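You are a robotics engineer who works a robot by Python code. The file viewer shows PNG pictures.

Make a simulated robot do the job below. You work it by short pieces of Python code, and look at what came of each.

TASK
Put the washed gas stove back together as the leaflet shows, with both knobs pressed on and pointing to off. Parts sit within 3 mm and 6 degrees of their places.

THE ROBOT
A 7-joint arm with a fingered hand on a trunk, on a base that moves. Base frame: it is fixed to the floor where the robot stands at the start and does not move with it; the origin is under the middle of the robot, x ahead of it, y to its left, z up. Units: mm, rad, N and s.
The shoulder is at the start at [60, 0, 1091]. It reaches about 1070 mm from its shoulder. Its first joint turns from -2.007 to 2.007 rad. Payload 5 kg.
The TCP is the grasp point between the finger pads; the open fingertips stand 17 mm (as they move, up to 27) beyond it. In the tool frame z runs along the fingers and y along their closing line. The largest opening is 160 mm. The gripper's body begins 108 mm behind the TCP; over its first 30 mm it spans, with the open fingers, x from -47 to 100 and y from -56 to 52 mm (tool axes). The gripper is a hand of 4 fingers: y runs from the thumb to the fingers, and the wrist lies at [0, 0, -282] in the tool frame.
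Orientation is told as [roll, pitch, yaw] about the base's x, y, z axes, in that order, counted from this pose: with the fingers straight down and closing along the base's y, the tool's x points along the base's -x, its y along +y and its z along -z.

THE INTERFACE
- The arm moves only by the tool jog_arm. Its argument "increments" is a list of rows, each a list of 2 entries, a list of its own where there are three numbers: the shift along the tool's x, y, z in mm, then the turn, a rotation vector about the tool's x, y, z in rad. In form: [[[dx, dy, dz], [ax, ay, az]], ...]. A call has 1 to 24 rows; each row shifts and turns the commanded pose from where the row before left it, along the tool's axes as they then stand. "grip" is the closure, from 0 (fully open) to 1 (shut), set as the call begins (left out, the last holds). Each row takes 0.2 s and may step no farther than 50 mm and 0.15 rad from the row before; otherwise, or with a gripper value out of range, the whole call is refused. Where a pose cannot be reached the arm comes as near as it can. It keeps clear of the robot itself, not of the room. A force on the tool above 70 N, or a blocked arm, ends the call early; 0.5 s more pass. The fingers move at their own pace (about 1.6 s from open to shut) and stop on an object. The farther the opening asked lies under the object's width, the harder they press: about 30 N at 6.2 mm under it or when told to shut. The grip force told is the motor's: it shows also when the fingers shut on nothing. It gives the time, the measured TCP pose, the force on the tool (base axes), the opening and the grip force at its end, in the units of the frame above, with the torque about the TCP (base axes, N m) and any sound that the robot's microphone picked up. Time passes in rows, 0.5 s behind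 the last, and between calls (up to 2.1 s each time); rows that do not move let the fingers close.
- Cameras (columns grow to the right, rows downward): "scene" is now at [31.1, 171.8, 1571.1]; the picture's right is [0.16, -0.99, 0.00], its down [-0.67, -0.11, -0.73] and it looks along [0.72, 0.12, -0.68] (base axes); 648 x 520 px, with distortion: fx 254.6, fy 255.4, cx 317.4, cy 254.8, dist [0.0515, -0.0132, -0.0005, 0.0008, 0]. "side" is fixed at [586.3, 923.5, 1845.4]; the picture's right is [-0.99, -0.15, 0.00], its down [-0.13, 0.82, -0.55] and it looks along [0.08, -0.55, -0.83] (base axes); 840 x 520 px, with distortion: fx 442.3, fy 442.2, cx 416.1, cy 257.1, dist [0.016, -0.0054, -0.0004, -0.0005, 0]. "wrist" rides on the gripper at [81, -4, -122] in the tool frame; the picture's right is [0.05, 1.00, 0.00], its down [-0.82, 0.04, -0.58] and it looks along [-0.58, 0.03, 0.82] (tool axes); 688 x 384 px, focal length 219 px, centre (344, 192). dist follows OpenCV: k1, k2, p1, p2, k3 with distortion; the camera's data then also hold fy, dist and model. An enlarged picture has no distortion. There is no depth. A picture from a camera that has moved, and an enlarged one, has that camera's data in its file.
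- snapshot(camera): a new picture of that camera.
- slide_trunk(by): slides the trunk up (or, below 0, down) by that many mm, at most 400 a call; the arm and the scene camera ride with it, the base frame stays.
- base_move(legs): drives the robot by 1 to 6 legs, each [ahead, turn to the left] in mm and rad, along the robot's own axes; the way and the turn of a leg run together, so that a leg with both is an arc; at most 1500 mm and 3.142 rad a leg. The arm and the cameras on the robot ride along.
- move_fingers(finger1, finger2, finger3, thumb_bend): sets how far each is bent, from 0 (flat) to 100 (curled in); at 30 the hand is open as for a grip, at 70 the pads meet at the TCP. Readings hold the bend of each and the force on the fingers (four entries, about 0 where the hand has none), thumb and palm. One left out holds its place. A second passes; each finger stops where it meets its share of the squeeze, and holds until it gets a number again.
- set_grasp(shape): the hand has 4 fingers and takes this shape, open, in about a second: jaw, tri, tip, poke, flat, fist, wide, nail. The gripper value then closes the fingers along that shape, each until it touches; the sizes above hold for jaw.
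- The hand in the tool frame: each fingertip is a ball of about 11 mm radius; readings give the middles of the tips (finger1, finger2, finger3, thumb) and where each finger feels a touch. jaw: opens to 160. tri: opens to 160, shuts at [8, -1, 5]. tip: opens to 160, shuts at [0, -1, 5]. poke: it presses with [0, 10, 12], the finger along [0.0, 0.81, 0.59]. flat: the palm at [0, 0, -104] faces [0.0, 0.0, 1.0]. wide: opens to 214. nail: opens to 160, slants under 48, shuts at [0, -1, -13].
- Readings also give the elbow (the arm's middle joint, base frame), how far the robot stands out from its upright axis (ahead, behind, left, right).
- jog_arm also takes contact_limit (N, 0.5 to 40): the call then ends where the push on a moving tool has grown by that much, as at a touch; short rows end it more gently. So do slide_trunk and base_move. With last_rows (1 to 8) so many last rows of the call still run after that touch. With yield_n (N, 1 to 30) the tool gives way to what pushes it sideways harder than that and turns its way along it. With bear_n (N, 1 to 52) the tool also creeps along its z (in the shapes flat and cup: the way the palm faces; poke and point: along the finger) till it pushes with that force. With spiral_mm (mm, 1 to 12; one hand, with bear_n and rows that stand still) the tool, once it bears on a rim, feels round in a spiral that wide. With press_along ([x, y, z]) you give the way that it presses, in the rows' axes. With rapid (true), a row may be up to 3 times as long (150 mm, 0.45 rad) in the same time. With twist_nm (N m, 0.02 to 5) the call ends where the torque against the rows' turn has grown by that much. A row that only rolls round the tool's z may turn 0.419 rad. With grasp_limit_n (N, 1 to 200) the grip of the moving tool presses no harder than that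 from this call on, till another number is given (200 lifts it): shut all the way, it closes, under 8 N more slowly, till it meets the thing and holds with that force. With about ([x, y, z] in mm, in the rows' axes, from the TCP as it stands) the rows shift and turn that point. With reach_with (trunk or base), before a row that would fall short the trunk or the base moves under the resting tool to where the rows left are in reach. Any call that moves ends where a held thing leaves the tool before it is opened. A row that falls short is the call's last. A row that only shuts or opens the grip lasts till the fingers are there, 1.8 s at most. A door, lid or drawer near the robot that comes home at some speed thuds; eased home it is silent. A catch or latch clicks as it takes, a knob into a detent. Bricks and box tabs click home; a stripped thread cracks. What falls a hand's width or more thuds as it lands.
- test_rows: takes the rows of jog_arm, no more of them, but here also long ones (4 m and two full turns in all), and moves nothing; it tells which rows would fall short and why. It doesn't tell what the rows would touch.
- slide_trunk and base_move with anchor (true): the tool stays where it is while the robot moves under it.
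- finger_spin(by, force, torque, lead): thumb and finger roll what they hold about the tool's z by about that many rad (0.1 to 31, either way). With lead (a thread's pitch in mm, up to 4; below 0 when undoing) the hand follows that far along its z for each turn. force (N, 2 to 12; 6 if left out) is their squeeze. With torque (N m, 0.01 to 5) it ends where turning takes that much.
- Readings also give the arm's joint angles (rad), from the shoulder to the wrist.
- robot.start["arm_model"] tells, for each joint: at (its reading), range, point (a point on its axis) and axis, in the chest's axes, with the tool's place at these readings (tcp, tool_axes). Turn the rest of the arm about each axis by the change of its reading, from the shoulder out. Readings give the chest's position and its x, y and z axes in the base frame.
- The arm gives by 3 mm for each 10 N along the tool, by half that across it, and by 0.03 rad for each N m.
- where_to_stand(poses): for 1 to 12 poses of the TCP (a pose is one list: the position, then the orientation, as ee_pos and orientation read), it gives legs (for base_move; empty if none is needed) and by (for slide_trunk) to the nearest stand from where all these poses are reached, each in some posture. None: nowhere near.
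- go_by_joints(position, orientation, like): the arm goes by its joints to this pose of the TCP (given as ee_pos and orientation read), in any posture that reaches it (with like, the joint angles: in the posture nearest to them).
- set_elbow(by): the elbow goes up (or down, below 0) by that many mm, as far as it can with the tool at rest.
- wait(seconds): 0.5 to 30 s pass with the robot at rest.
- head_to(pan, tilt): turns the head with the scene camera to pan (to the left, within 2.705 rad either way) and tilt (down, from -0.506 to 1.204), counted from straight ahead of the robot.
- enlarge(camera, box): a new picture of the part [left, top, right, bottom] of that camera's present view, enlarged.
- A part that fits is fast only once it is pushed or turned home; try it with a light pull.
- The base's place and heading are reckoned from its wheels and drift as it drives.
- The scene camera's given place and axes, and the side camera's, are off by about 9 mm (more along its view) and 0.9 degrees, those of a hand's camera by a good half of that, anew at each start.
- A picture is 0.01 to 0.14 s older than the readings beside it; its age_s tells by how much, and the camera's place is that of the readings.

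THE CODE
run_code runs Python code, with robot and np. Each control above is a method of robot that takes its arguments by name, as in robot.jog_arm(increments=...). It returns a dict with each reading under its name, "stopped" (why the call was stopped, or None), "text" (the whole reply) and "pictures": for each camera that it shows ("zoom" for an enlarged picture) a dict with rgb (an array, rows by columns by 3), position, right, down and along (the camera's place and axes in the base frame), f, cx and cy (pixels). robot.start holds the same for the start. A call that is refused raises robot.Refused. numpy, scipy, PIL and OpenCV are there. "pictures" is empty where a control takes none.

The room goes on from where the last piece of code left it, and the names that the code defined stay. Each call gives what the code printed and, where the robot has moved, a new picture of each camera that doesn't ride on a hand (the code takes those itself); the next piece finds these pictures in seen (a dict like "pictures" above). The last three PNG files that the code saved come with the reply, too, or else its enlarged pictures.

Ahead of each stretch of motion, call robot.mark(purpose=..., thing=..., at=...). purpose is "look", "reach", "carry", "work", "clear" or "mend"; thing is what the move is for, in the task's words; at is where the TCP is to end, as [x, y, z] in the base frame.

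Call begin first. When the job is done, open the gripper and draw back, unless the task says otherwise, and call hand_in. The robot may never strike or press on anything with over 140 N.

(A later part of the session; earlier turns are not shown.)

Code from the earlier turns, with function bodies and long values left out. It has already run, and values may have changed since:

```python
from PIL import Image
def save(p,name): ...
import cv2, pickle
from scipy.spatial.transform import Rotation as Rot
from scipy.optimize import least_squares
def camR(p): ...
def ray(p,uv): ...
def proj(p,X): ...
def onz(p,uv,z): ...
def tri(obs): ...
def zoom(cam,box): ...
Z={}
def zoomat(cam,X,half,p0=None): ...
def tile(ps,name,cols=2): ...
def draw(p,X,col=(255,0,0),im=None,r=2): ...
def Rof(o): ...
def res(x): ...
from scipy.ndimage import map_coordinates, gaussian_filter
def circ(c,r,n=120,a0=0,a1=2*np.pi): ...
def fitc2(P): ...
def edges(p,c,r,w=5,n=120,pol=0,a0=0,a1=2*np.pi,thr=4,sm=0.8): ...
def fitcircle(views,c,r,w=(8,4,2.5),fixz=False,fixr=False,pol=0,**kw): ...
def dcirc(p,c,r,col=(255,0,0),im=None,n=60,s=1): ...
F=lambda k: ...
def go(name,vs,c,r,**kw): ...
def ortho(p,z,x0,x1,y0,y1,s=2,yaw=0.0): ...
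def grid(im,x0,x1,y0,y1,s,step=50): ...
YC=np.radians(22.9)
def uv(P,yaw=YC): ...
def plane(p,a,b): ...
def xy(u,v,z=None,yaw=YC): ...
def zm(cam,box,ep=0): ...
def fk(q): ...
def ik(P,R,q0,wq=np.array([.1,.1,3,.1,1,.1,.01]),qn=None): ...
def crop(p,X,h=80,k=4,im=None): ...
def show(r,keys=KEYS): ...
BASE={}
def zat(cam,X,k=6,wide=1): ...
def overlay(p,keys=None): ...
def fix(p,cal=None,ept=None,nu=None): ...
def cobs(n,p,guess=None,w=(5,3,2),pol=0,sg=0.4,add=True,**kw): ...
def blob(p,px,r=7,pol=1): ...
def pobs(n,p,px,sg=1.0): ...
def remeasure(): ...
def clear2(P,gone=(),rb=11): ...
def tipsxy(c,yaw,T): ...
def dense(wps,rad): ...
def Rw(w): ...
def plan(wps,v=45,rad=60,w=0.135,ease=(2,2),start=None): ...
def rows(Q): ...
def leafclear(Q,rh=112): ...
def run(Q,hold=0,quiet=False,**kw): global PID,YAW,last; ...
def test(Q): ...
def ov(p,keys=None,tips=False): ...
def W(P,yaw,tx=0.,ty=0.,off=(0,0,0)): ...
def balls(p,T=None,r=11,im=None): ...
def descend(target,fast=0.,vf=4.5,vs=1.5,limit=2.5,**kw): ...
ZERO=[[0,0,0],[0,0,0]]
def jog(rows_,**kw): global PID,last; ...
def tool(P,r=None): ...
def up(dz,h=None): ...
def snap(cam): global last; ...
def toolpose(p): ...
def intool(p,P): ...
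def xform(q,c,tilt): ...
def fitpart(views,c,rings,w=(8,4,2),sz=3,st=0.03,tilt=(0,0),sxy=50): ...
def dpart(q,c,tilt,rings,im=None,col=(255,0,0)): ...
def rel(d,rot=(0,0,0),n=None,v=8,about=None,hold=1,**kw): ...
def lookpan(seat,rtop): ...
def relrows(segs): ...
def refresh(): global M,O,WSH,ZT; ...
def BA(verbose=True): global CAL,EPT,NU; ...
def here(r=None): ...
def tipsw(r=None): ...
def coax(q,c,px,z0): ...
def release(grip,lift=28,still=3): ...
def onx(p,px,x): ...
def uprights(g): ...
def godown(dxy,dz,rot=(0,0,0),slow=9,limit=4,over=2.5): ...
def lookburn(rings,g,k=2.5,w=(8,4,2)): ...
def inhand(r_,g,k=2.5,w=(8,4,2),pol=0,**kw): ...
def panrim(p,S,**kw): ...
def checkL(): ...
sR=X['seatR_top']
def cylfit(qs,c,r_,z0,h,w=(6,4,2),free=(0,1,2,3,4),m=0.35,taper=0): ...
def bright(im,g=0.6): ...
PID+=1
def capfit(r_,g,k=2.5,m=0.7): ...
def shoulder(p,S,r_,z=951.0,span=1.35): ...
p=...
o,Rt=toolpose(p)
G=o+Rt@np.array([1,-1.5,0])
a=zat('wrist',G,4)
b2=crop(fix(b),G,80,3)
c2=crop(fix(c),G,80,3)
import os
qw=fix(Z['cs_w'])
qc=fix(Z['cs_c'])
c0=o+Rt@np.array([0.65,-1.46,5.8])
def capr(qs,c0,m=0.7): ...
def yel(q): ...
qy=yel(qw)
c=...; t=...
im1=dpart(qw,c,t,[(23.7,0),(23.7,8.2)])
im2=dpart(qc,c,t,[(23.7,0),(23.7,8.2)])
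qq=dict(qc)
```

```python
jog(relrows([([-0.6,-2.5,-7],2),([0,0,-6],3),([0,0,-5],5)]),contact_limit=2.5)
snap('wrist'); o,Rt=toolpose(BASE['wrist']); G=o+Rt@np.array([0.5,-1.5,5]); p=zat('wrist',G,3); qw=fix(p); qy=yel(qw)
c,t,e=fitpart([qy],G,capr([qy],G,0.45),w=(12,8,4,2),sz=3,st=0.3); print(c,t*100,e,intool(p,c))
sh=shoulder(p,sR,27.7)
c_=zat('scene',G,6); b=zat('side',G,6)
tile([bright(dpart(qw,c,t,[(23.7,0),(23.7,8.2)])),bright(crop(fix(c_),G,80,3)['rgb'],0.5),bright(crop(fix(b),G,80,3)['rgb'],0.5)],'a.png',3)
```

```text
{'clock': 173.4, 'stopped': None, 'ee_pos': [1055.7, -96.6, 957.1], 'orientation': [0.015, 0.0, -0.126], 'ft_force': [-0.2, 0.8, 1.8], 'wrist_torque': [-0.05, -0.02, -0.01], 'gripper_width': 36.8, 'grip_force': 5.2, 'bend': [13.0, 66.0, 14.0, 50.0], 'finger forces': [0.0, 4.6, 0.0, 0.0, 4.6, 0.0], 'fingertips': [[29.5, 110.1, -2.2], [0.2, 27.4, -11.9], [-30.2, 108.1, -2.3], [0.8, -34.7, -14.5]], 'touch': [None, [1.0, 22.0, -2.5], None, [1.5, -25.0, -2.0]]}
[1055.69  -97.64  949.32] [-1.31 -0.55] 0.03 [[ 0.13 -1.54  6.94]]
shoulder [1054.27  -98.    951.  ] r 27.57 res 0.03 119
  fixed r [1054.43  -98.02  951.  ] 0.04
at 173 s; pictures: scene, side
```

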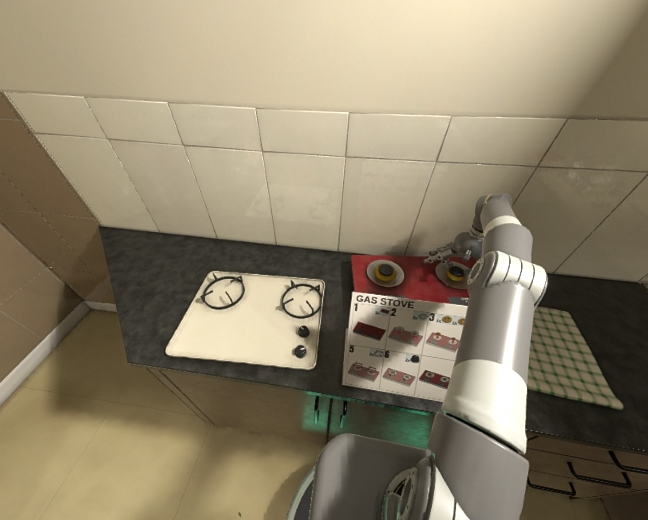

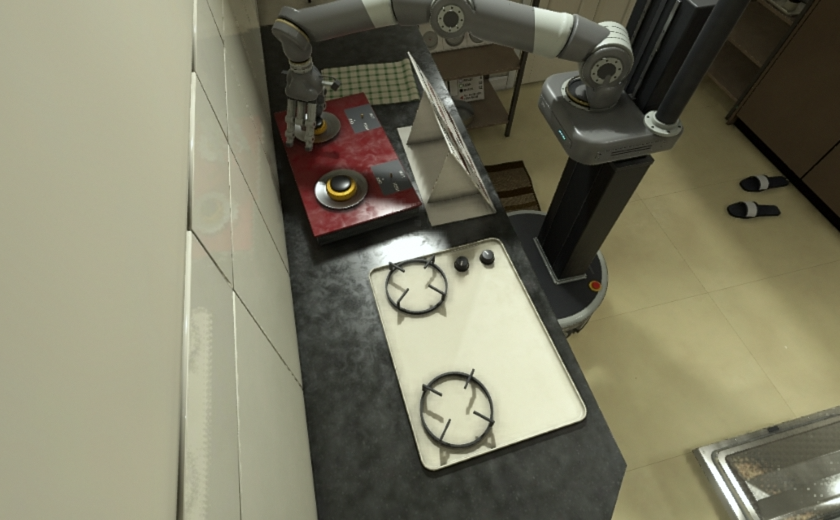

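View /workdir/runs/start0/a.png

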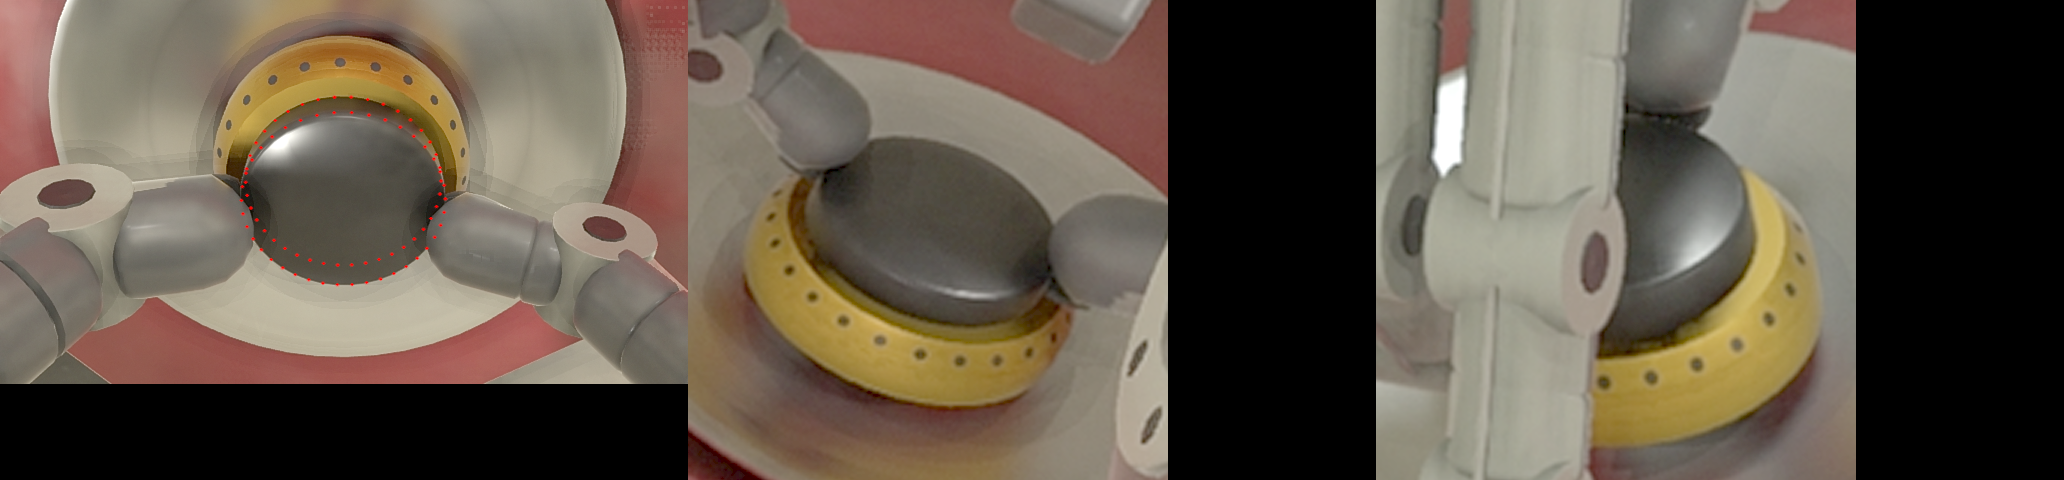

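```python
for g,c0 in (('B',xy(762,77,874)),('A',xy(751,393,874))):
    Z['g%s_s'%g]=zat('side',c0+[0,0,8],5); Z['g%s_c'%g]=zat('scene',c0+[0,0,8],6)
tile([bright(Z[k]['rgb'],0.7) for k in('gB_s','gB_c','gA_s','gA_c')],'a.png',2)
```

```text
at 173 s; pictures: a.png
```

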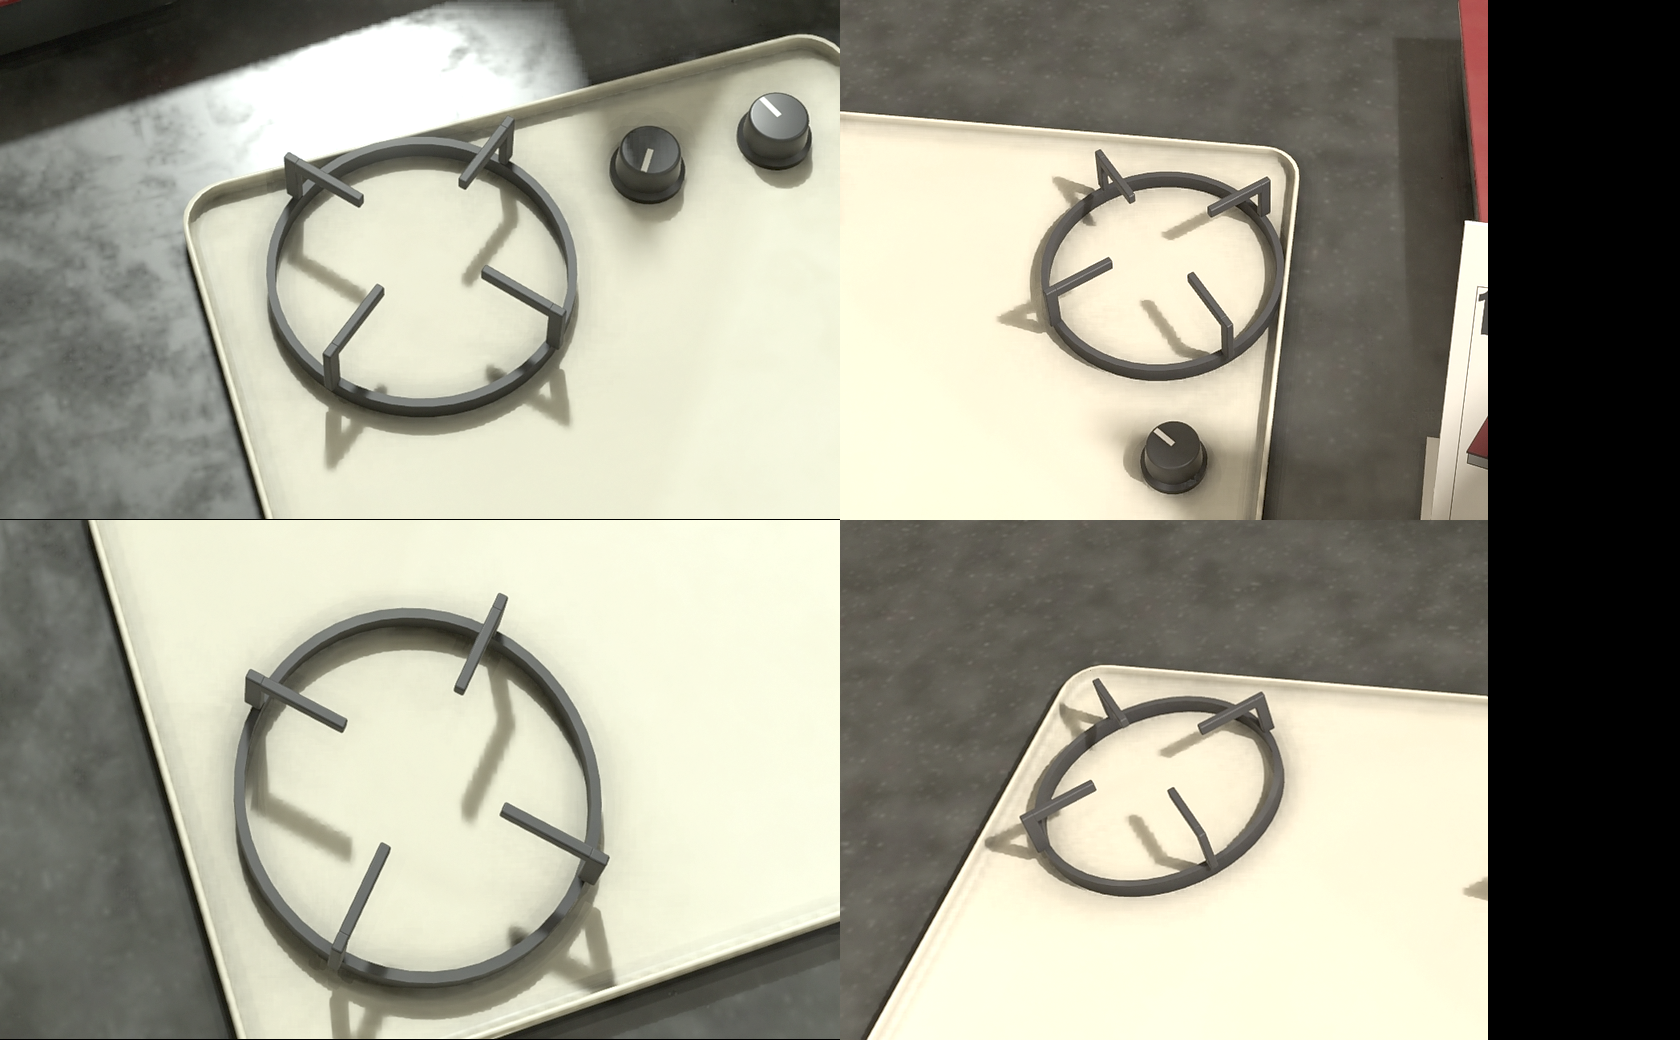

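```python
def ringfit(qs,x,free=(0,1,2,3,4,5),w=(8,4,2),m=0.3,thr=4):
    """x: cx,cy,z0,ro,ri,h"""
    x=np.array(x,float); free=list(free)
    for ww in w:
        E=[]
        for q in qs:
            az=np.arctan2(*(q['position'][:2]-x[:2])[::-1]); N=(az-np.pi/2+m,az+np.pi/2-m); Fa=(az+np.pi/2+m,az+3*np.pi/2-m)
            for (ri,k,pol,A) in((3,0,1,N),(3,1,1,Fa),(4,1,-1,N),(4,0,-1,Fa)):
                e=edges(q,[x[0],x[1],x[2]+k*x[5]],x[ri],ww,pol=pol,a0=A[0],a1=A[1],n=60,thr=thr)
                if len(e): E.append((q,e,ri,k))
        def f(y):
            z=x.copy(); z[free]=y
            return np.concatenate([np.linalg.norm(onz(q,e,z[2]+k*z[5])[:,:2]-z[:2],axis=1)-z[ri] for q,e,ri,k in E])
        s=least_squares(f,x[free],loss='cauchy',f_scale=0.2); x[free]=s.x
    return x,round(float(np.median(np.abs(s.fun))),2)
GR={}
for g,c0 in (('B',xy(762,77)),('A',xy(751,393))):
    qs=[F('g%s_s'%g),F('g%s_c'%g)]
    for qq,fr in (([qs[0]],(0,1,3,4,5)),([qs[1]],(0,1,3,4,5)),(qs,(0,1,2,3,4,5))):
        x,e=ringfit(qq,[*c0,863.6,79.2,74.5,9],fr); print(g,x,e,uv(x[:2])[0])
    GR[g]=x
# prongs: top points (side px, scene px)
PB={'in':[((360,201),(1211-840,210)),((463,182),(1192-840,275)),((485,270),(1111-840,261)),((381,289),(1132-840,197))],
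    'out':[((287,155),(1269-840,180)),((512,119),(1229-840,326)),((564,313),(1047-840,295)),((327,355),(1099-840,152))]}
PA={'in':[((345,725-520),(1125-840,721-520)),((459,690-520),(1201-840,727-520)),((503,807-520),(1172-840,790-520)),((385,846-520),(1094-840,784-520))],
    'out':[((249,674-520),(1096-840,681-520)),((503,596-520),(1263-840,694-520)),((607,861-520),(1204-840,836-520)),((337,950-520),(1022-840,818-520))]}
for g,PP in (('B',PB),('A',PA)):
    for k in PP:
        for a_,b_ in PP[k]:
            r_=tri([(F('g%s_s'%g),a_),(F('g%s_c'%g),b_)]); P=np.array(r_[0] if isinstance(r_,tuple) else r_); d=P[:2]-GR[g][:2]
            print(g,k,r_,'r %.1f ang(u) %.1f'%(np.hypot(*d),np.degrees(np.arctan2(d[1],d[0])-YC)))
```

```text
B [672.13 368.66 863.6   78.76  74.39  12.33] 0.06 [762.61  78.06]
B [671.6  368.81 863.6   79.14  74.41  11.34] 0.07 [762.18  78.41]
B [671.72 368.6  863.3   78.85  74.66  12.09] 0.18 [762.21  78.16]
A [539.47 656.19 863.6   78.96  74.4   11.85] 0.06 [752.29 394.55]
A [538.82 656.42 863.6   78.99  74.58  11.86] 0.07 [751.78 395.02]
A [538.98 656.22 863.59  78.88  74.69  12.06] 0.15 [751.85 394.77]
B in (array([706.05, 353.09, 905.55]), [0.4, 0.4]) r 37.7 ang(u) -47.2
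B in (array([656.56, 334.47, 906.47]), [0.3, 0.3]) r 37.3 ang(u) -136.9
B in (array([638.37, 383.37, 906.53]), [0.2, 0.2]) r 36.5 ang(u) 133.2
B in (array([687.01, 401.98, 906.63]), [0.2, 0.2]) r 36.7 ang(u) 42.5
B out (array([746.51, 333.52, 907.59]), [0.2, 0.2]) r 82.6 ang(u) -48.0
B out (array([636.9 , 293.92, 907.95]), [0.0, 0.0]) r 82.4 ang(u) -137.9
B out (array([596.88, 401.37, 906.61]), [0.1, 0.1]) r 81.7 ang(u) 133.5
B out (array([706.17, 442.41, 907.58]), [0.1, 0.1]) r 81.5 ang(u) 42.1
A in (array([556.76, 660.04, 935.36]), [18.8, 18.8]) r 18.2 ang(u) -10.8
A in (array([544.16, 624.38, 938.  ]), [16.4, 16.4]) r 32.3 ang(u) -103.6
A in (array([520.58, 651.13, 879.31]), [20.2, 20.2]) r 19.1 ang(u) -187.4
A in (array([533.88, 689.17, 874.18]), [17.5, 17.5]) r 33.3 ang(u) 75.9
A out (array([576.13, 664.7 , 972.14]), [41.2, 41.2]) r 38.1 ang(u) -10.1
A out (array([547.85, 586.55, 977.12]), [34.2, 34.2]) r 70.2 ang(u) -105.6
A out (array([494.9 , 644.38, 846.93]), [47.6, 47.6]) r 45.6 ang(u) -187.9
A out (array([525.14, 733.1 , 837.54]), [41.3, 41.3]) r 78.1 ang(u) 77.3
at 173 s; pictures: none, as the robot has not moved
```

```python
for k in PA:
    L=PA[k]
    for i in range(4):
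        a_,b_=L[i][0],L[(i+1)%4][1]
        r_=tri([(F('gA_s'),a_),(F('gA_c'),b_)]); P=r_[0]; d=P[:2]-GR['A'][:2]
        print(k,r_,'r %.1f ang(u) %.1f'%(np.hypot(*d),np.degrees(np.arctan2(d[1],d[0])-YC)))
# rim profile: brightness along u at the back, for side and scene, as rays in the (u,z) plane
def prof(q,u0,u1,v,z,ax='u'):
    t=np.arange(u0,u1,0.25); P=np.array([xy(a,v,z) if ax=='u' else xy(v,a,z) for a in t]); px=proj(q,P)
    return t,map_coordinates(q['rgb'].astype(float).mean(2),[px[:,1],px[:,0]],order=1)
ims=[]
for k,box in (('gB_s',(820,890,20,140)),('gB_c',(820,890,20,140)),('gA_s',(805,875,335,455)),('gA_c',(805,875,335,455))):
    ims.append(grid(ortho(F(k),874,*box,6,YC),*box,6,10))
tile(ims,'a.png',2)
ims=[]
for k in('gA_s','gA_c'):
    box=(700,800,440,520); ims.append(grid(ortho(F(k),874,*box,6,YC),*box,6,10))
tile(ims,'b.png',2)
print(uv(F('gA_s')['position']),uv(F('gA_c')['position']))
```

```text
in (array([574.09, 644.1 , 907.13]), [0.4, 0.4]) r 37.1 ang(u) -41.9
in (array([527.59, 621.62, 906.3 ]), [0.1, 0.1]) r 36.4 ang(u) -131.1
in (array([504.71, 667.33, 906.15]), [0.1, 0.1]) r 36.0 ang(u) 139.1
in (array([551.44, 690.61, 906.81]), [0.1, 0.1]) r 36.6 ang(u) 47.2
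out (array([616.96, 629.44, 908.02]), [0.0, 0.0]) r 82.5 ang(u) -41.9
out (array([512.62, 577.68, 906.76]), [0.1, 0.1]) r 82.9 ang(u) -131.4
out (array([461.31, 682.65, 908.27]), [0.1, 0.1]) r 82.0 ang(u) 138.3
out (array([565.6 , 733.84, 907.5 ]), [0.2, 0.2]) r 82.1 ang(u) 48.2
Traceback (most recent call last):
  File "code110", line 13, in <module>
    ims.append(grid(ortho(F(k),874,*box,6,YC),*box,6,10))
               ~~~~^^^^^^^^^^^^^^^^^^^^^^^^^^^^^^^^^^^^^
  File "code11", line 12, in grid
    r=int((x1-u)*s); im[r,::4]=(255,0,0); cv2.putText(im,'%d'%u,(2,r-2),0,0.45,(255,60,60),1)
                     ~~^^^^^^^
IndexError: index 420 is out of bounds for axis 0 with size 420
at 173 s; pictures: none, as the robot has not moved
```

```python
ims=[]
for k,box in (('gB_s',(821,891,21,141)),('gB_c',(821,891,21,141)),('gA_s',(805,875,335,455)),('gA_c',(805,875,335,455))):
    ims.append(grid(ortho(F(k),874,*box,6,YC),*box,6,10))
tile(ims,'a.png',2)
ims=[]
for k in('gA_s','gA_c'):
    box=(701,801,441,521); ims.append(grid(ortho(F(k),874,*box,6,YC),*box,6,10))
tile(ims,'b.png',2)
print(uv(F('gA_s')['position']),uv(F('gA_c')['position']))
```

```text
[[ 899.5   622.65 1848.41]] [[ 180.05  -79.17 1689.83]]
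at 173 s; pictures: a.png, b.png
```

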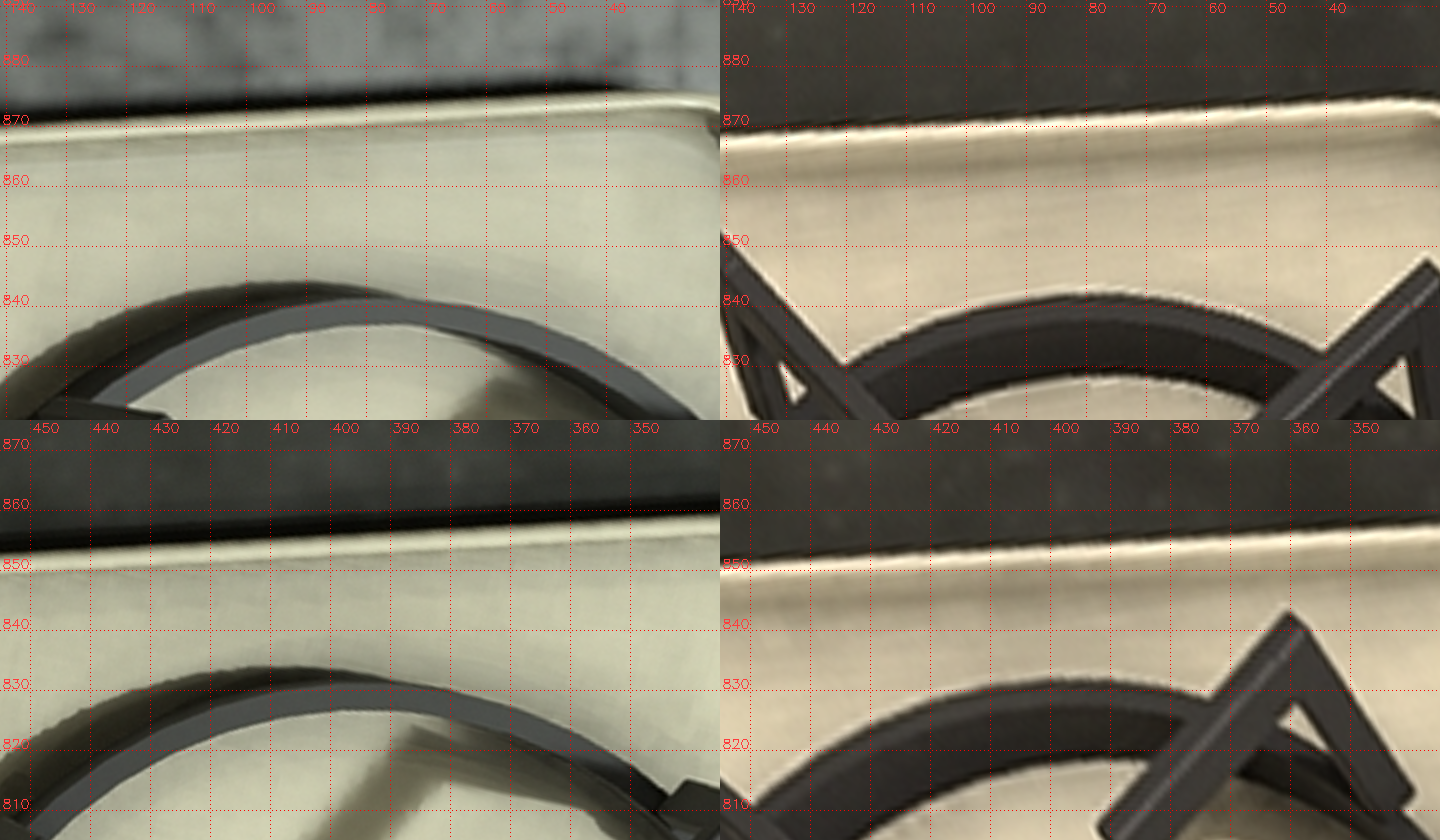

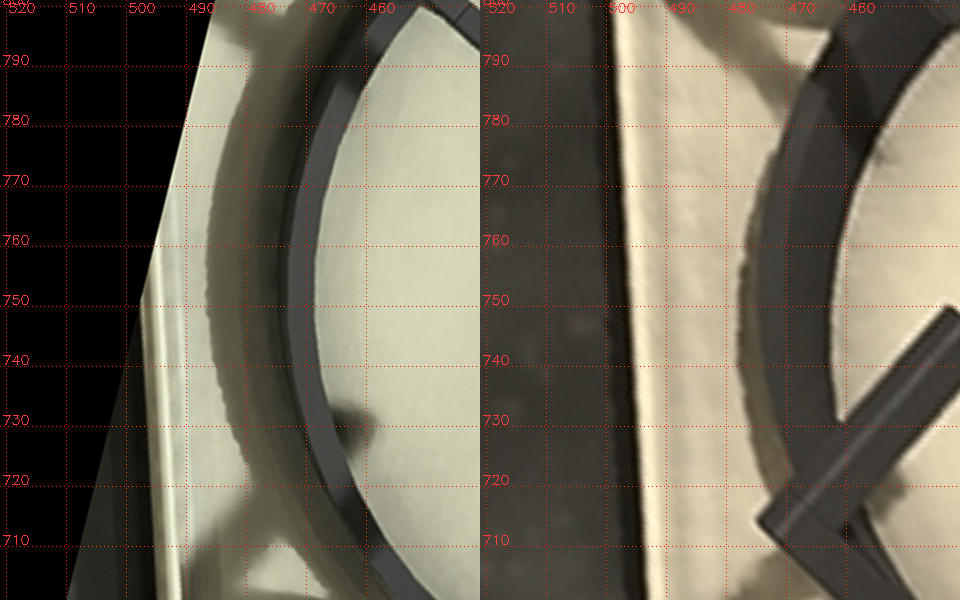

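```python
robot.mark(purpose='clear',thing='small burner cap',at=[1050,-96,1005])
jog([ZERO]*4+relrows([([0,0,2],1),([0,0,5],1),([0,0,12],1),([-5,0,18],1),([-7,0,12],1)]),grip=0.73)
snap('wrist'); b=zat('wrist',sR+[0,0,12],3); a=zm('side',[270,88,410,175],1)
tile([bright(a['rgb']),bright(b['rgb'])],'a.png')
```

```text
{'clock': 176.1, 'stopped': None, 'ee_pos': [1042.3, -96.8, 1003.7], 'orientation': [0.016, -0.002, -0.126], 'ft_force': [-0.1, 0.5, -0.4], 'wrist_torque': [0.01, 0.01, 0.03], 'gripper_width': 41.6, 'grip_force': 0.0, 'bend': [1.0, 64.0, 1.0, 50.0], 'finger forces': [0.0, 0.0, 0.1, 0.0, 0.0, 0.0], 'fingertips': [[29.8, 125.3, -15.7], [0.1, 31.4, -11.9], [-30.5, 125.9, -15.3], [0.0, -34.9, -14.6]]}
at 176 s; pictures: scene, side, a.png
```

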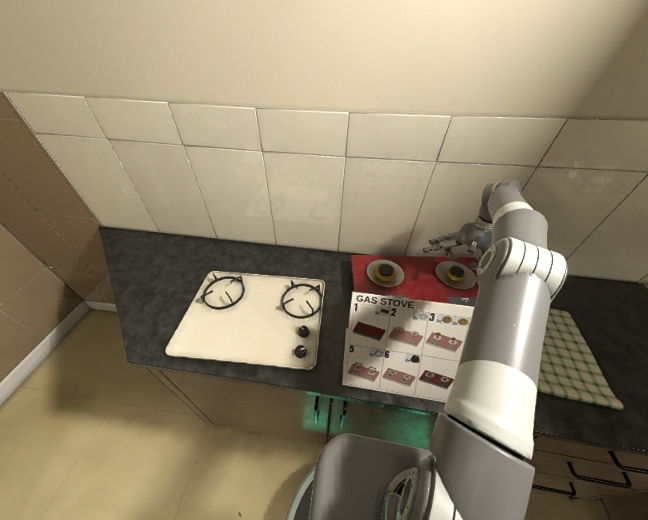

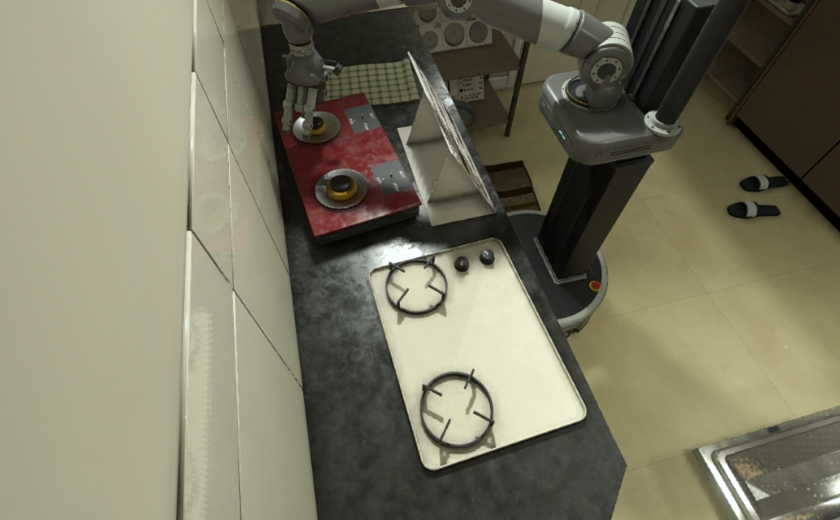

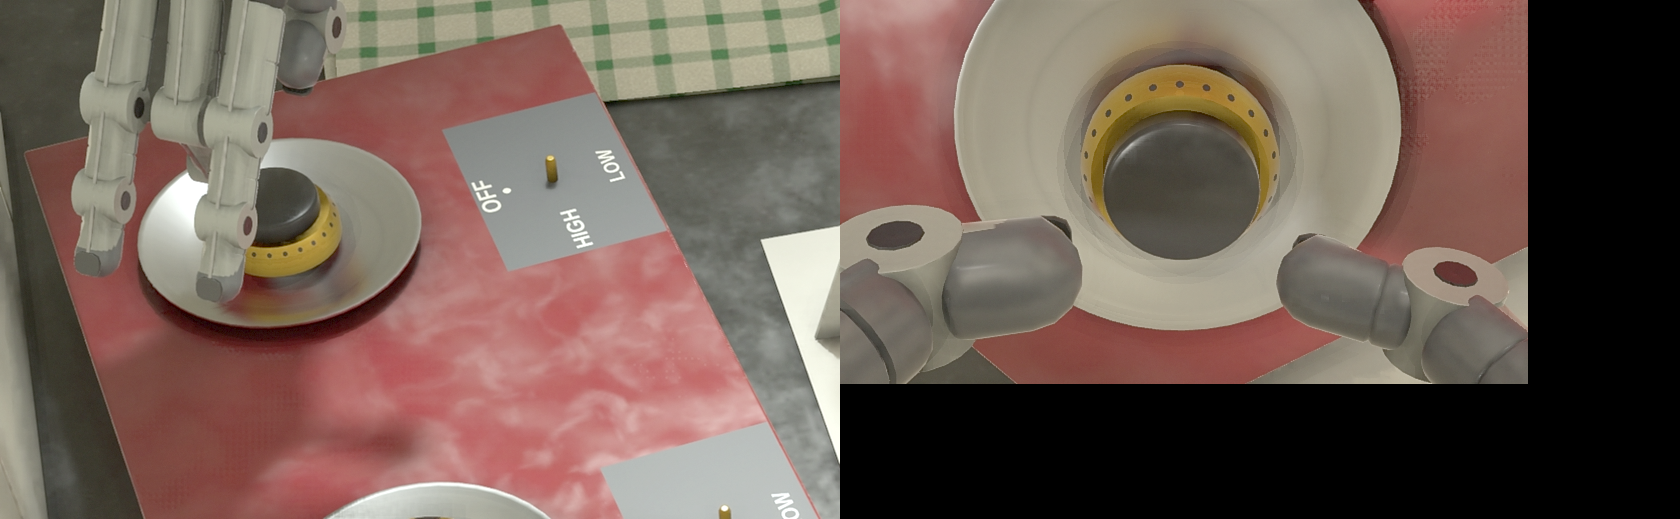

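```python
yB=np.radians(1.5-90)+YC; cB=np.r_[GR['B'][:2],863.6]
T=W([cB[0],cB[1],903],yB,-0.012,0,off=(0,2,0))
wp=[W(xy(880,-230,1012),-0.55), W([cB[0],cB[1],985],yB,-0.012), T]
Q=plan(wp,rad=[100,70],ease=(2,3)); test(Q); print(np.c_[uv(Q[:,:3]),Q[:,3]*100].round(0)); print(leafclear(Q,135))
robot.mark(purpose='reach',thing='right grate',at=[672,369,882])
last=robot.set_grasp(shape='wide'); PID+=1; show(last)
```

```text
18 rows; leaflet clearance 75.2 | every row is in reach
[[ 924. -496. 1005.  -12.]
 [ 922. -482. 1005.  -15.]
 [ 917. -454. 1006.  -19.]
 [ 910. -412. 1007.  -26.]
 [ 903. -370. 1008.  -33.]
 [ 896. -328. 1009.  -39.]
 [ 888. -286. 1010.  -46.]
 [ 879. -245. 1010.  -53.]
 [ 867. -204. 1008.  -60.]
 [ 854. -164. 1006.  -68.]
 [ 839. -124. 1003.  -75.]
 [ 824.  -84.  999.  -83.]
 [ 809.  -45.  996.  -91.]
 [ 794.   -5.  992.  -98.]
 [ 779.   34.  987. -106.]
 [ 766.   66.  964. -112.]
 [ 761.   77.  935. -114.]
 [ 760.   78.  914. -114.]
 [ 760.   78.  903. -114.]]
52.2
{'clock': 177.0, 'stopped': None, 'ee_pos': [1042.2, -96.9, 1003.4], 'orientation': [0.015, 0.0, -0.126], 'ft_force': [0.4, -0.5, -0.2], 'wrist_torque': [0.03, -0.03, -0.01], 'gripper_width': 181.1, 'grip_force': 0.1, 'bend': [7.0, 12.0, 8.0, 0.0], 'finger forces': [0.0, 0.0, 0.0, 0.1, 0.0, 0.0], 'fingertips': [[30.1, 118.8, -11.8], [-0.1, 112.3, -8.8], [-29.7, 118.2, -12.1], [0.1, -115.8, -12.5]], 'joint angles': [0.375, 1.124, 0.113, 0.703, -0.553, 1.566, -1.81], 'elbow': [654.7, -131.7, 1345.2], 'robot x, y, heading': [229.6, -170.4, 0.399], 'chest position': [233.4, -171.1, 1214.0]}
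at 177 s; pictures: scene, side
```

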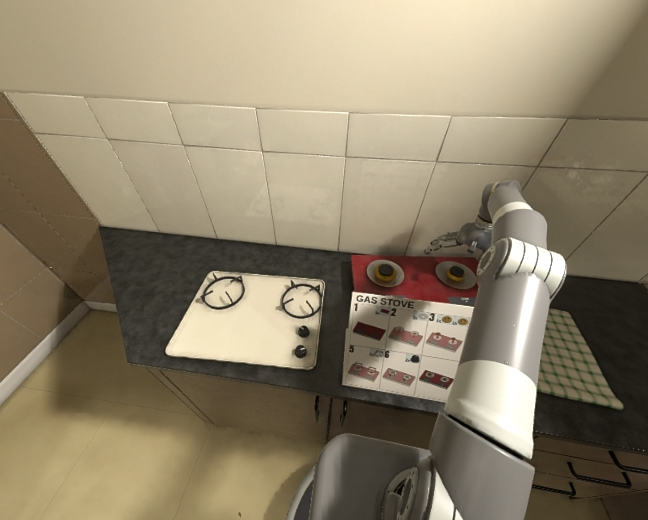

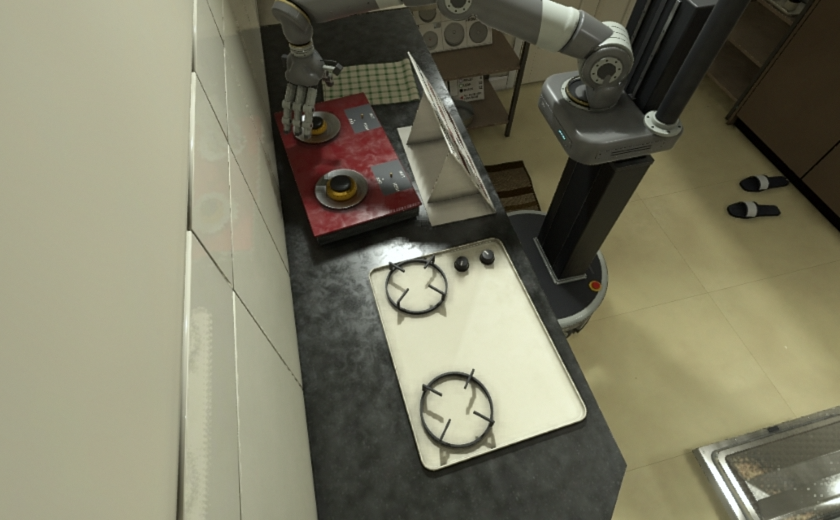

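```python
run(Q,grip=0.22)
def gratepic(c,z0=863.6,free=(0,1)):
    p=snap('wrist'); p2=zat('wrist',c,1.0001); q=fix(p)
    return p
p=snap('wrist'); q=fix(p); o,Rt=toolpose(p)
x,e=ringfit([q],GR['B'],(0,1,2),w=(5,3,2),m=0.5); print(x,e,intool(p,x[:3]))
im=dcirc(q,[x[0],x[1],x[2]+12],78.9); im=balls(p,im=im)
T_=tipsw(); print(uv(T_), np.linalg.norm(T_[:,:2]-x[:2],axis=1)-78.9-11)
a=zat('side',cB+[0,0,20],5); b=zat('scene',cB+[0,0,20],6)
Image.fromarray(cv2.resize(bright(im),None,fx=2,fy=2,interpolation=cv2.INTER_CUBIC)).save('a.png')
tile([bright(balls(a)),bright(balls(b))],'b.png')
```

```text
{'clock': 181.2, 'stopped': None, 'ee_pos': [669.6, 371.7, 905.1], 'orientation': [0.014, 0.005, -1.144], 'ft_force': [-0.6, 0.0, 0.4], 'wrist_torque': [-0.03, 0.02, 0.0], 'gripper_width': 166.4, 'grip_force': 0.0, 'bend': [28.0, 27.0, 27.0, 26.0], 'finger forces': [0.0, 0.0, 0.0, 0.1, 0.0, 0.1], 'fingertips': [[30.0, 94.2, 4.1], [-0.2, 94.0, 3.9], [-29.8, 94.7, 5.3], [-1.1, -96.2, 2.5]], 'joint angles': [-0.548, 0.894, -0.017, 1.429, -0.23, 0.939, 0.25], 'elbow': [480.1, 114.5, 1423.2], 'robot x, y, heading': [229.5, -170.4, 0.399], 'chest position': [233.1, -170.9, 1214.0]}
err [-0.3   3.93  2.12] [0.9 5.4 0.3] mrad
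[671.97 367.28 860.44  78.85  74.66  12.09] 0.35 [[-4.25 -1.18 43.58]]
[[855.73 113.58 901.46]
 [856.43  83.39 901.4 ]
 [858.03  53.84 899.76]
 [666.34  76.8  900.31]] [10.83  4.83  8.93  5.69]
at 181 s; pictures: scene, side, a.png, b.png
```

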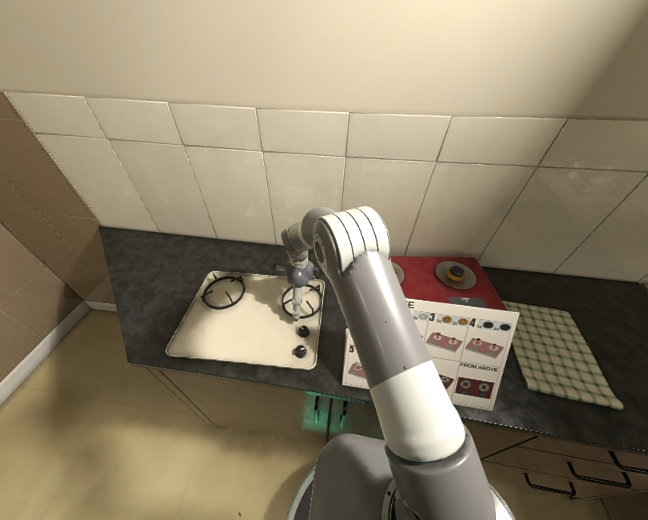

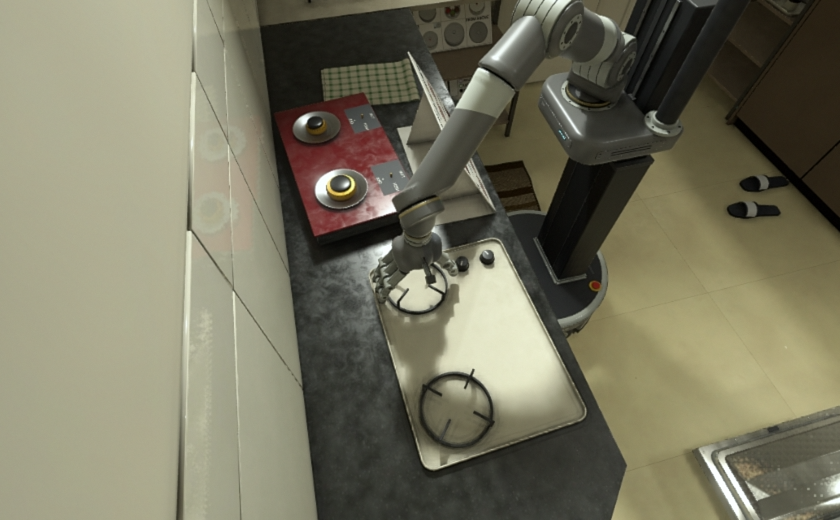

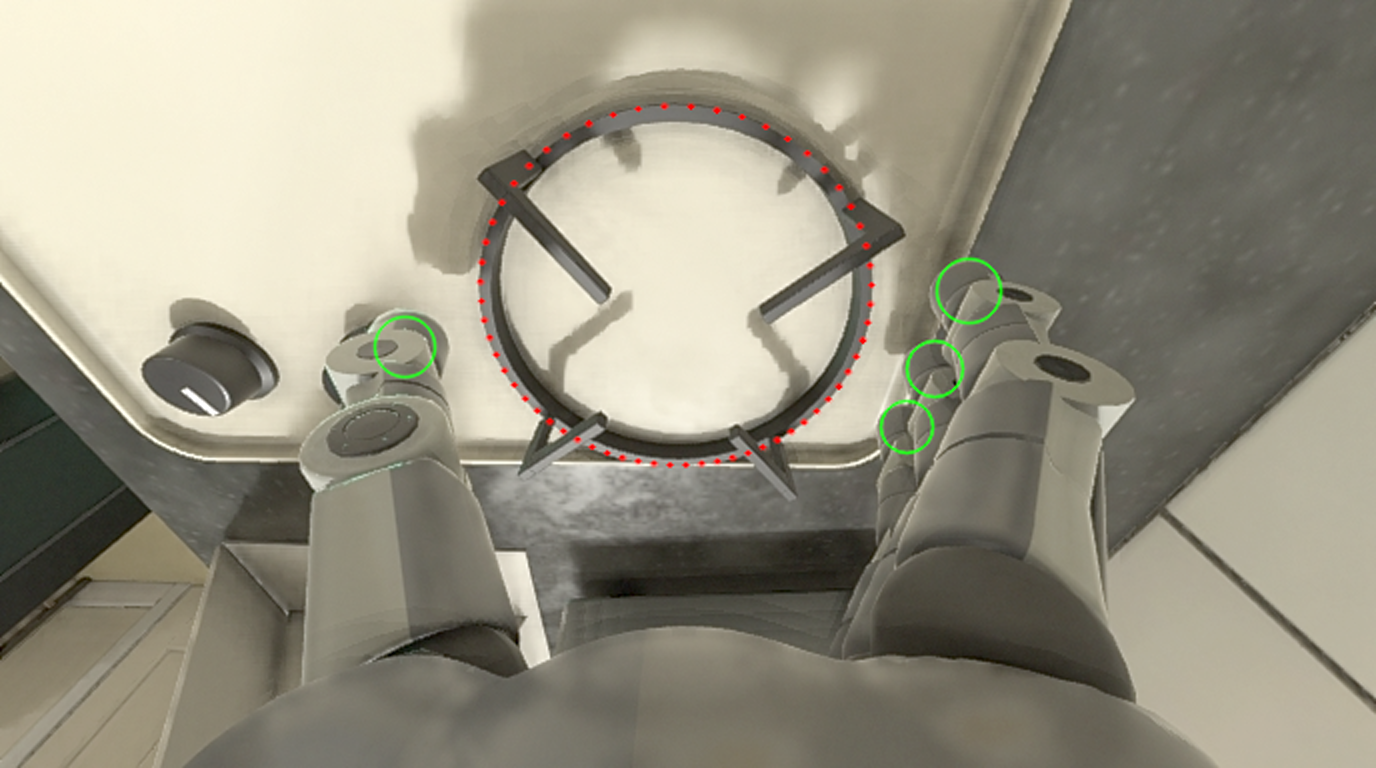

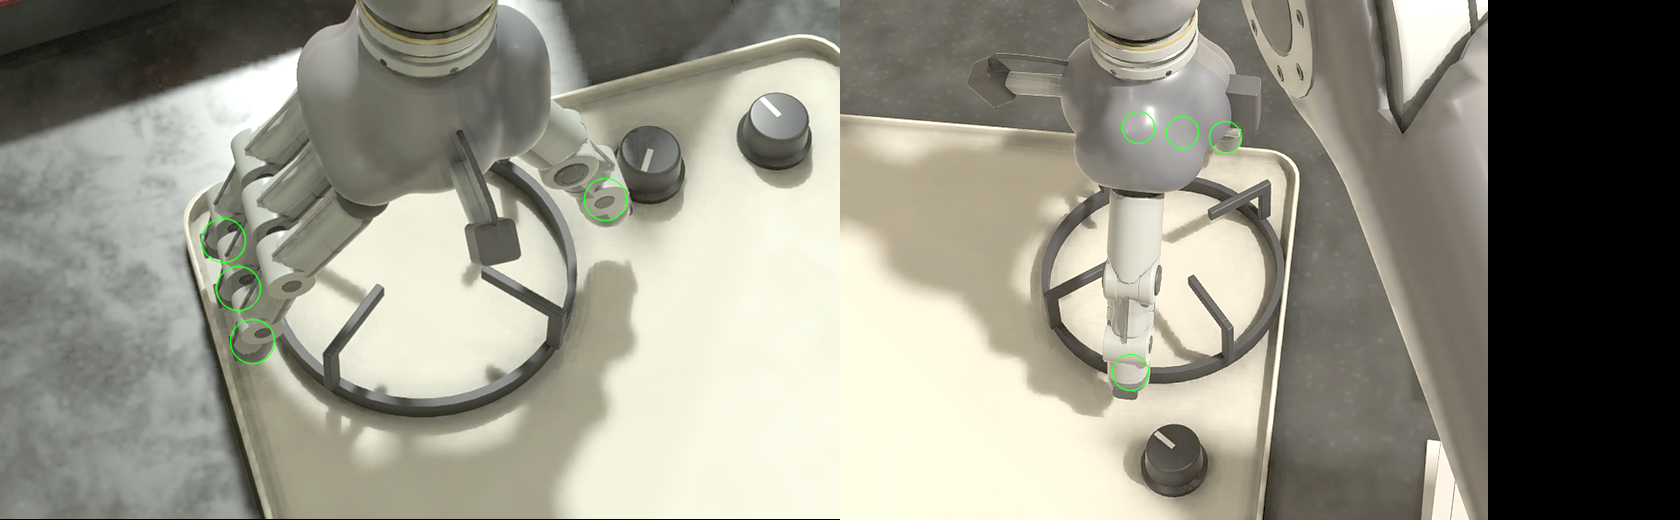

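```python
def ringpic(x0,k=1.8,free=(0,1),w=(8,4,2),m=0.5):
    snap('wrist'); p=zat('wrist',np.array(x0[:3])+[0,0,6],k); q=fix(p)
    x,e=ringfit([q],x0,free,w=w,m=m); print('ring',x[:3],e,'in tool',intool(p,x[:3])[0],'tcp',here()); return p,x
p,x=ringpic(GR['B'],free=(0,1,2)); p,x=ringpic(np.r_[GR['B'][:2],863.6,78.9,74.5,12])
T_=tipsw(); print(uv(T_), np.linalg.norm(T_[:,:2]-x[:2],axis=1)-78.9-11, uv(x[:3]))
a=zat('side',T_[0],6); a2=crop(fix(a),T_[1],110,3,); 
b=zat('scene',T_[3],6); b2=crop(fix(b),T_[3],60,5)
w1=zat('wrist',T_[0],5); w2=zat('wrist',T_[3],5)
tile([bright(a2['rgb']),bright(b2['rgb']),bright(balls(w1)),bright(balls(w2))],'a.png')
```

```text
ring [672.09 367.17 860.89] 0.11 in tool [-4.4  -1.12 43.14] tcp [670.91 371.06 904.07  -1.14   0.01  -0.01]
ring [673.   368.86 863.6 ] 0.47 in tool [-3.22  0.45 40.46] tcp [670.91 371.06 904.07  -1.14   0.01  -0.01]
[[855.73 113.58 901.46]
 [856.43  83.39 901.4 ]
 [858.03  53.84 899.76]
 [666.34  76.8  900.31]] [9.   3.21 7.66 7.25] [[763.49  77.91 863.6 ]]
at 181 s; pictures: a.png
```

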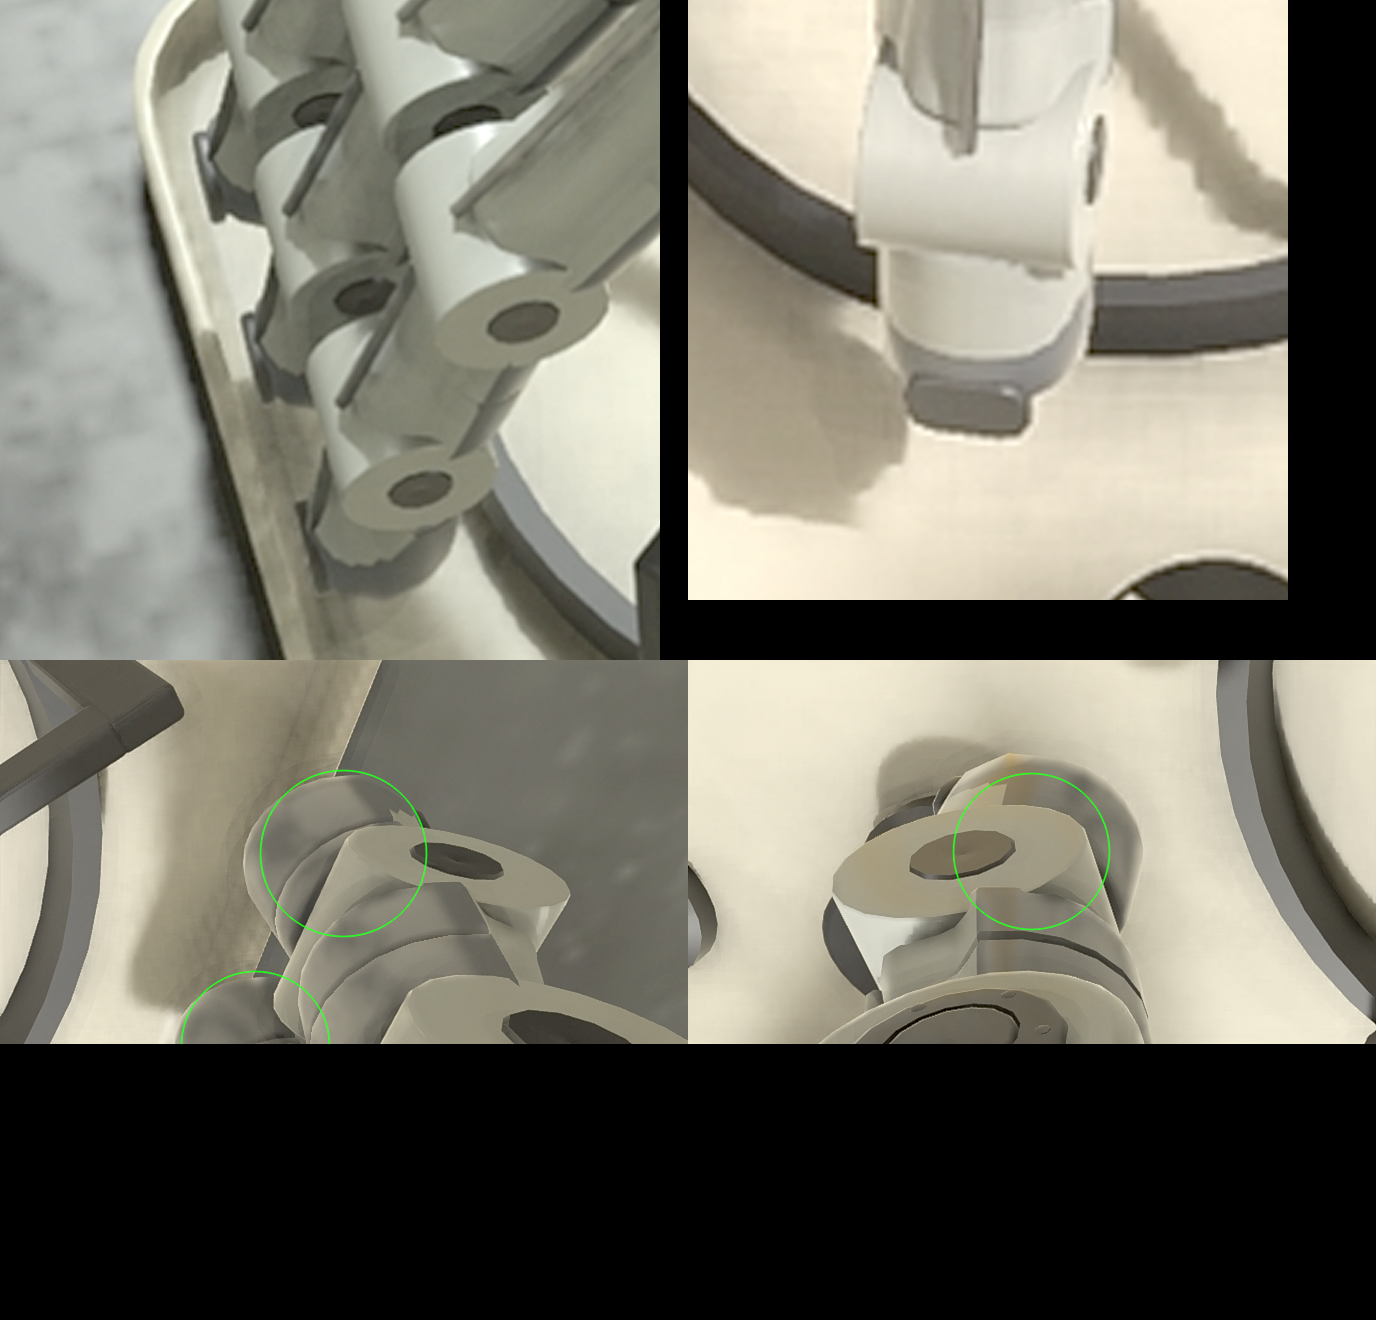

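```python
o,Rt=toolpose(p); G=o+Rt@np.array([-4.0,-0.7,42.0]); tg=W(G,yB,-0.012,0,off=(0,1.8,15.5)); h=here(); d=tg[:3]-h[:3]; print(d)
rot=Rot.from_matrix(Rw(tg)@Rw(h).T).as_rotvec(); print(rot*1000)
rel([d[0],d[1],-11],[rot[0],rot[1],0.01],n=2,hold=0)
jog(relrows([([0,0,-12],3),([0,0,-7],5)]),contact_limit=4)
p,x=ringpic(x,free=(0,1,2))
T_=tipsw(); print(uv(T_), np.linalg.norm(T_[:,:2]-x[:2],axis=1)-78.9-[11,11,11,13])
a=zat('side',cB+[0,0,20],6)
tile([bright(balls(p,im=dcirc(fix(p),x[:3]+[0,0,12],78.9))),bright(a['rgb'])],'a.png')
```

```text
[ -0.43  -4.19 -26.56]
[-8.21 -2.53 -3.78]
{'clock': 182.1, 'stopped': None, 'ee_pos': [668.9, 365.9, 893.5], 'orientation': [0.014, -0.003, -1.135], 'ft_force': [0.3, -0.5, 0.3], 'wrist_torque': [0.03, 0.01, 0.01], 'gripper_width': 166.4, 'grip_force': 0.0, 'bend': [28.0, 27.0, 27.0, 26.0], 'finger forces': [0.0, 0.0, 0.0, 0.1, 0.0, 0.1], 'fingertips': [[30.0, 94.2, 4.1], [-0.2, 94.0, 3.9], [-29.8, 94.7, 5.3], [-1.1, -96.2, 2.5]]}
{'clock': 184.2, 'stopped': "stopped in row 8: the force on the tool changed by as much as was asked; the commanded pose now lies on the row's line, as far along as the tool got", 'ee_pos': [669.6, 367.3, 878.2], 'orientation': [0.007, -0.004, -1.135], 'ft_force': [0.9, -0.5, 1.8], 'wrist_torque': [-0.04, 0.08, 0.05], 'gripper_width': 167.8, 'grip_force': 0.0, 'bend': [28.0, 27.0, 28.0, 25.0], 'finger forces': [0.1, 0.1, 0.2, 0.0, 1.4, 0.0], 'fingertips': [[30.0, 94.2, 4.1], [-0.2, 94.0, 3.9], [-30.6, 94.2, 3.4], [-0.1, -96.7, 2.6]], 'touch': [None, None, None, [-0.8, -97.6, 14.0]]}
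ring [672.4  368.16 862.47] 0.09 in tool [-0.54  1.13 16.34] tcp [671.05 368.16 878.8   -1.13   0.    -0.01]
[[854.48 111.47 875.18]
 [855.39  81.28 875.45]
 [856.7   50.91 876.02]
 [664.81  74.35 875.64]] [8.   2.9  7.83 6.01]
at 184 s; pictures: scene, side, a.png
```

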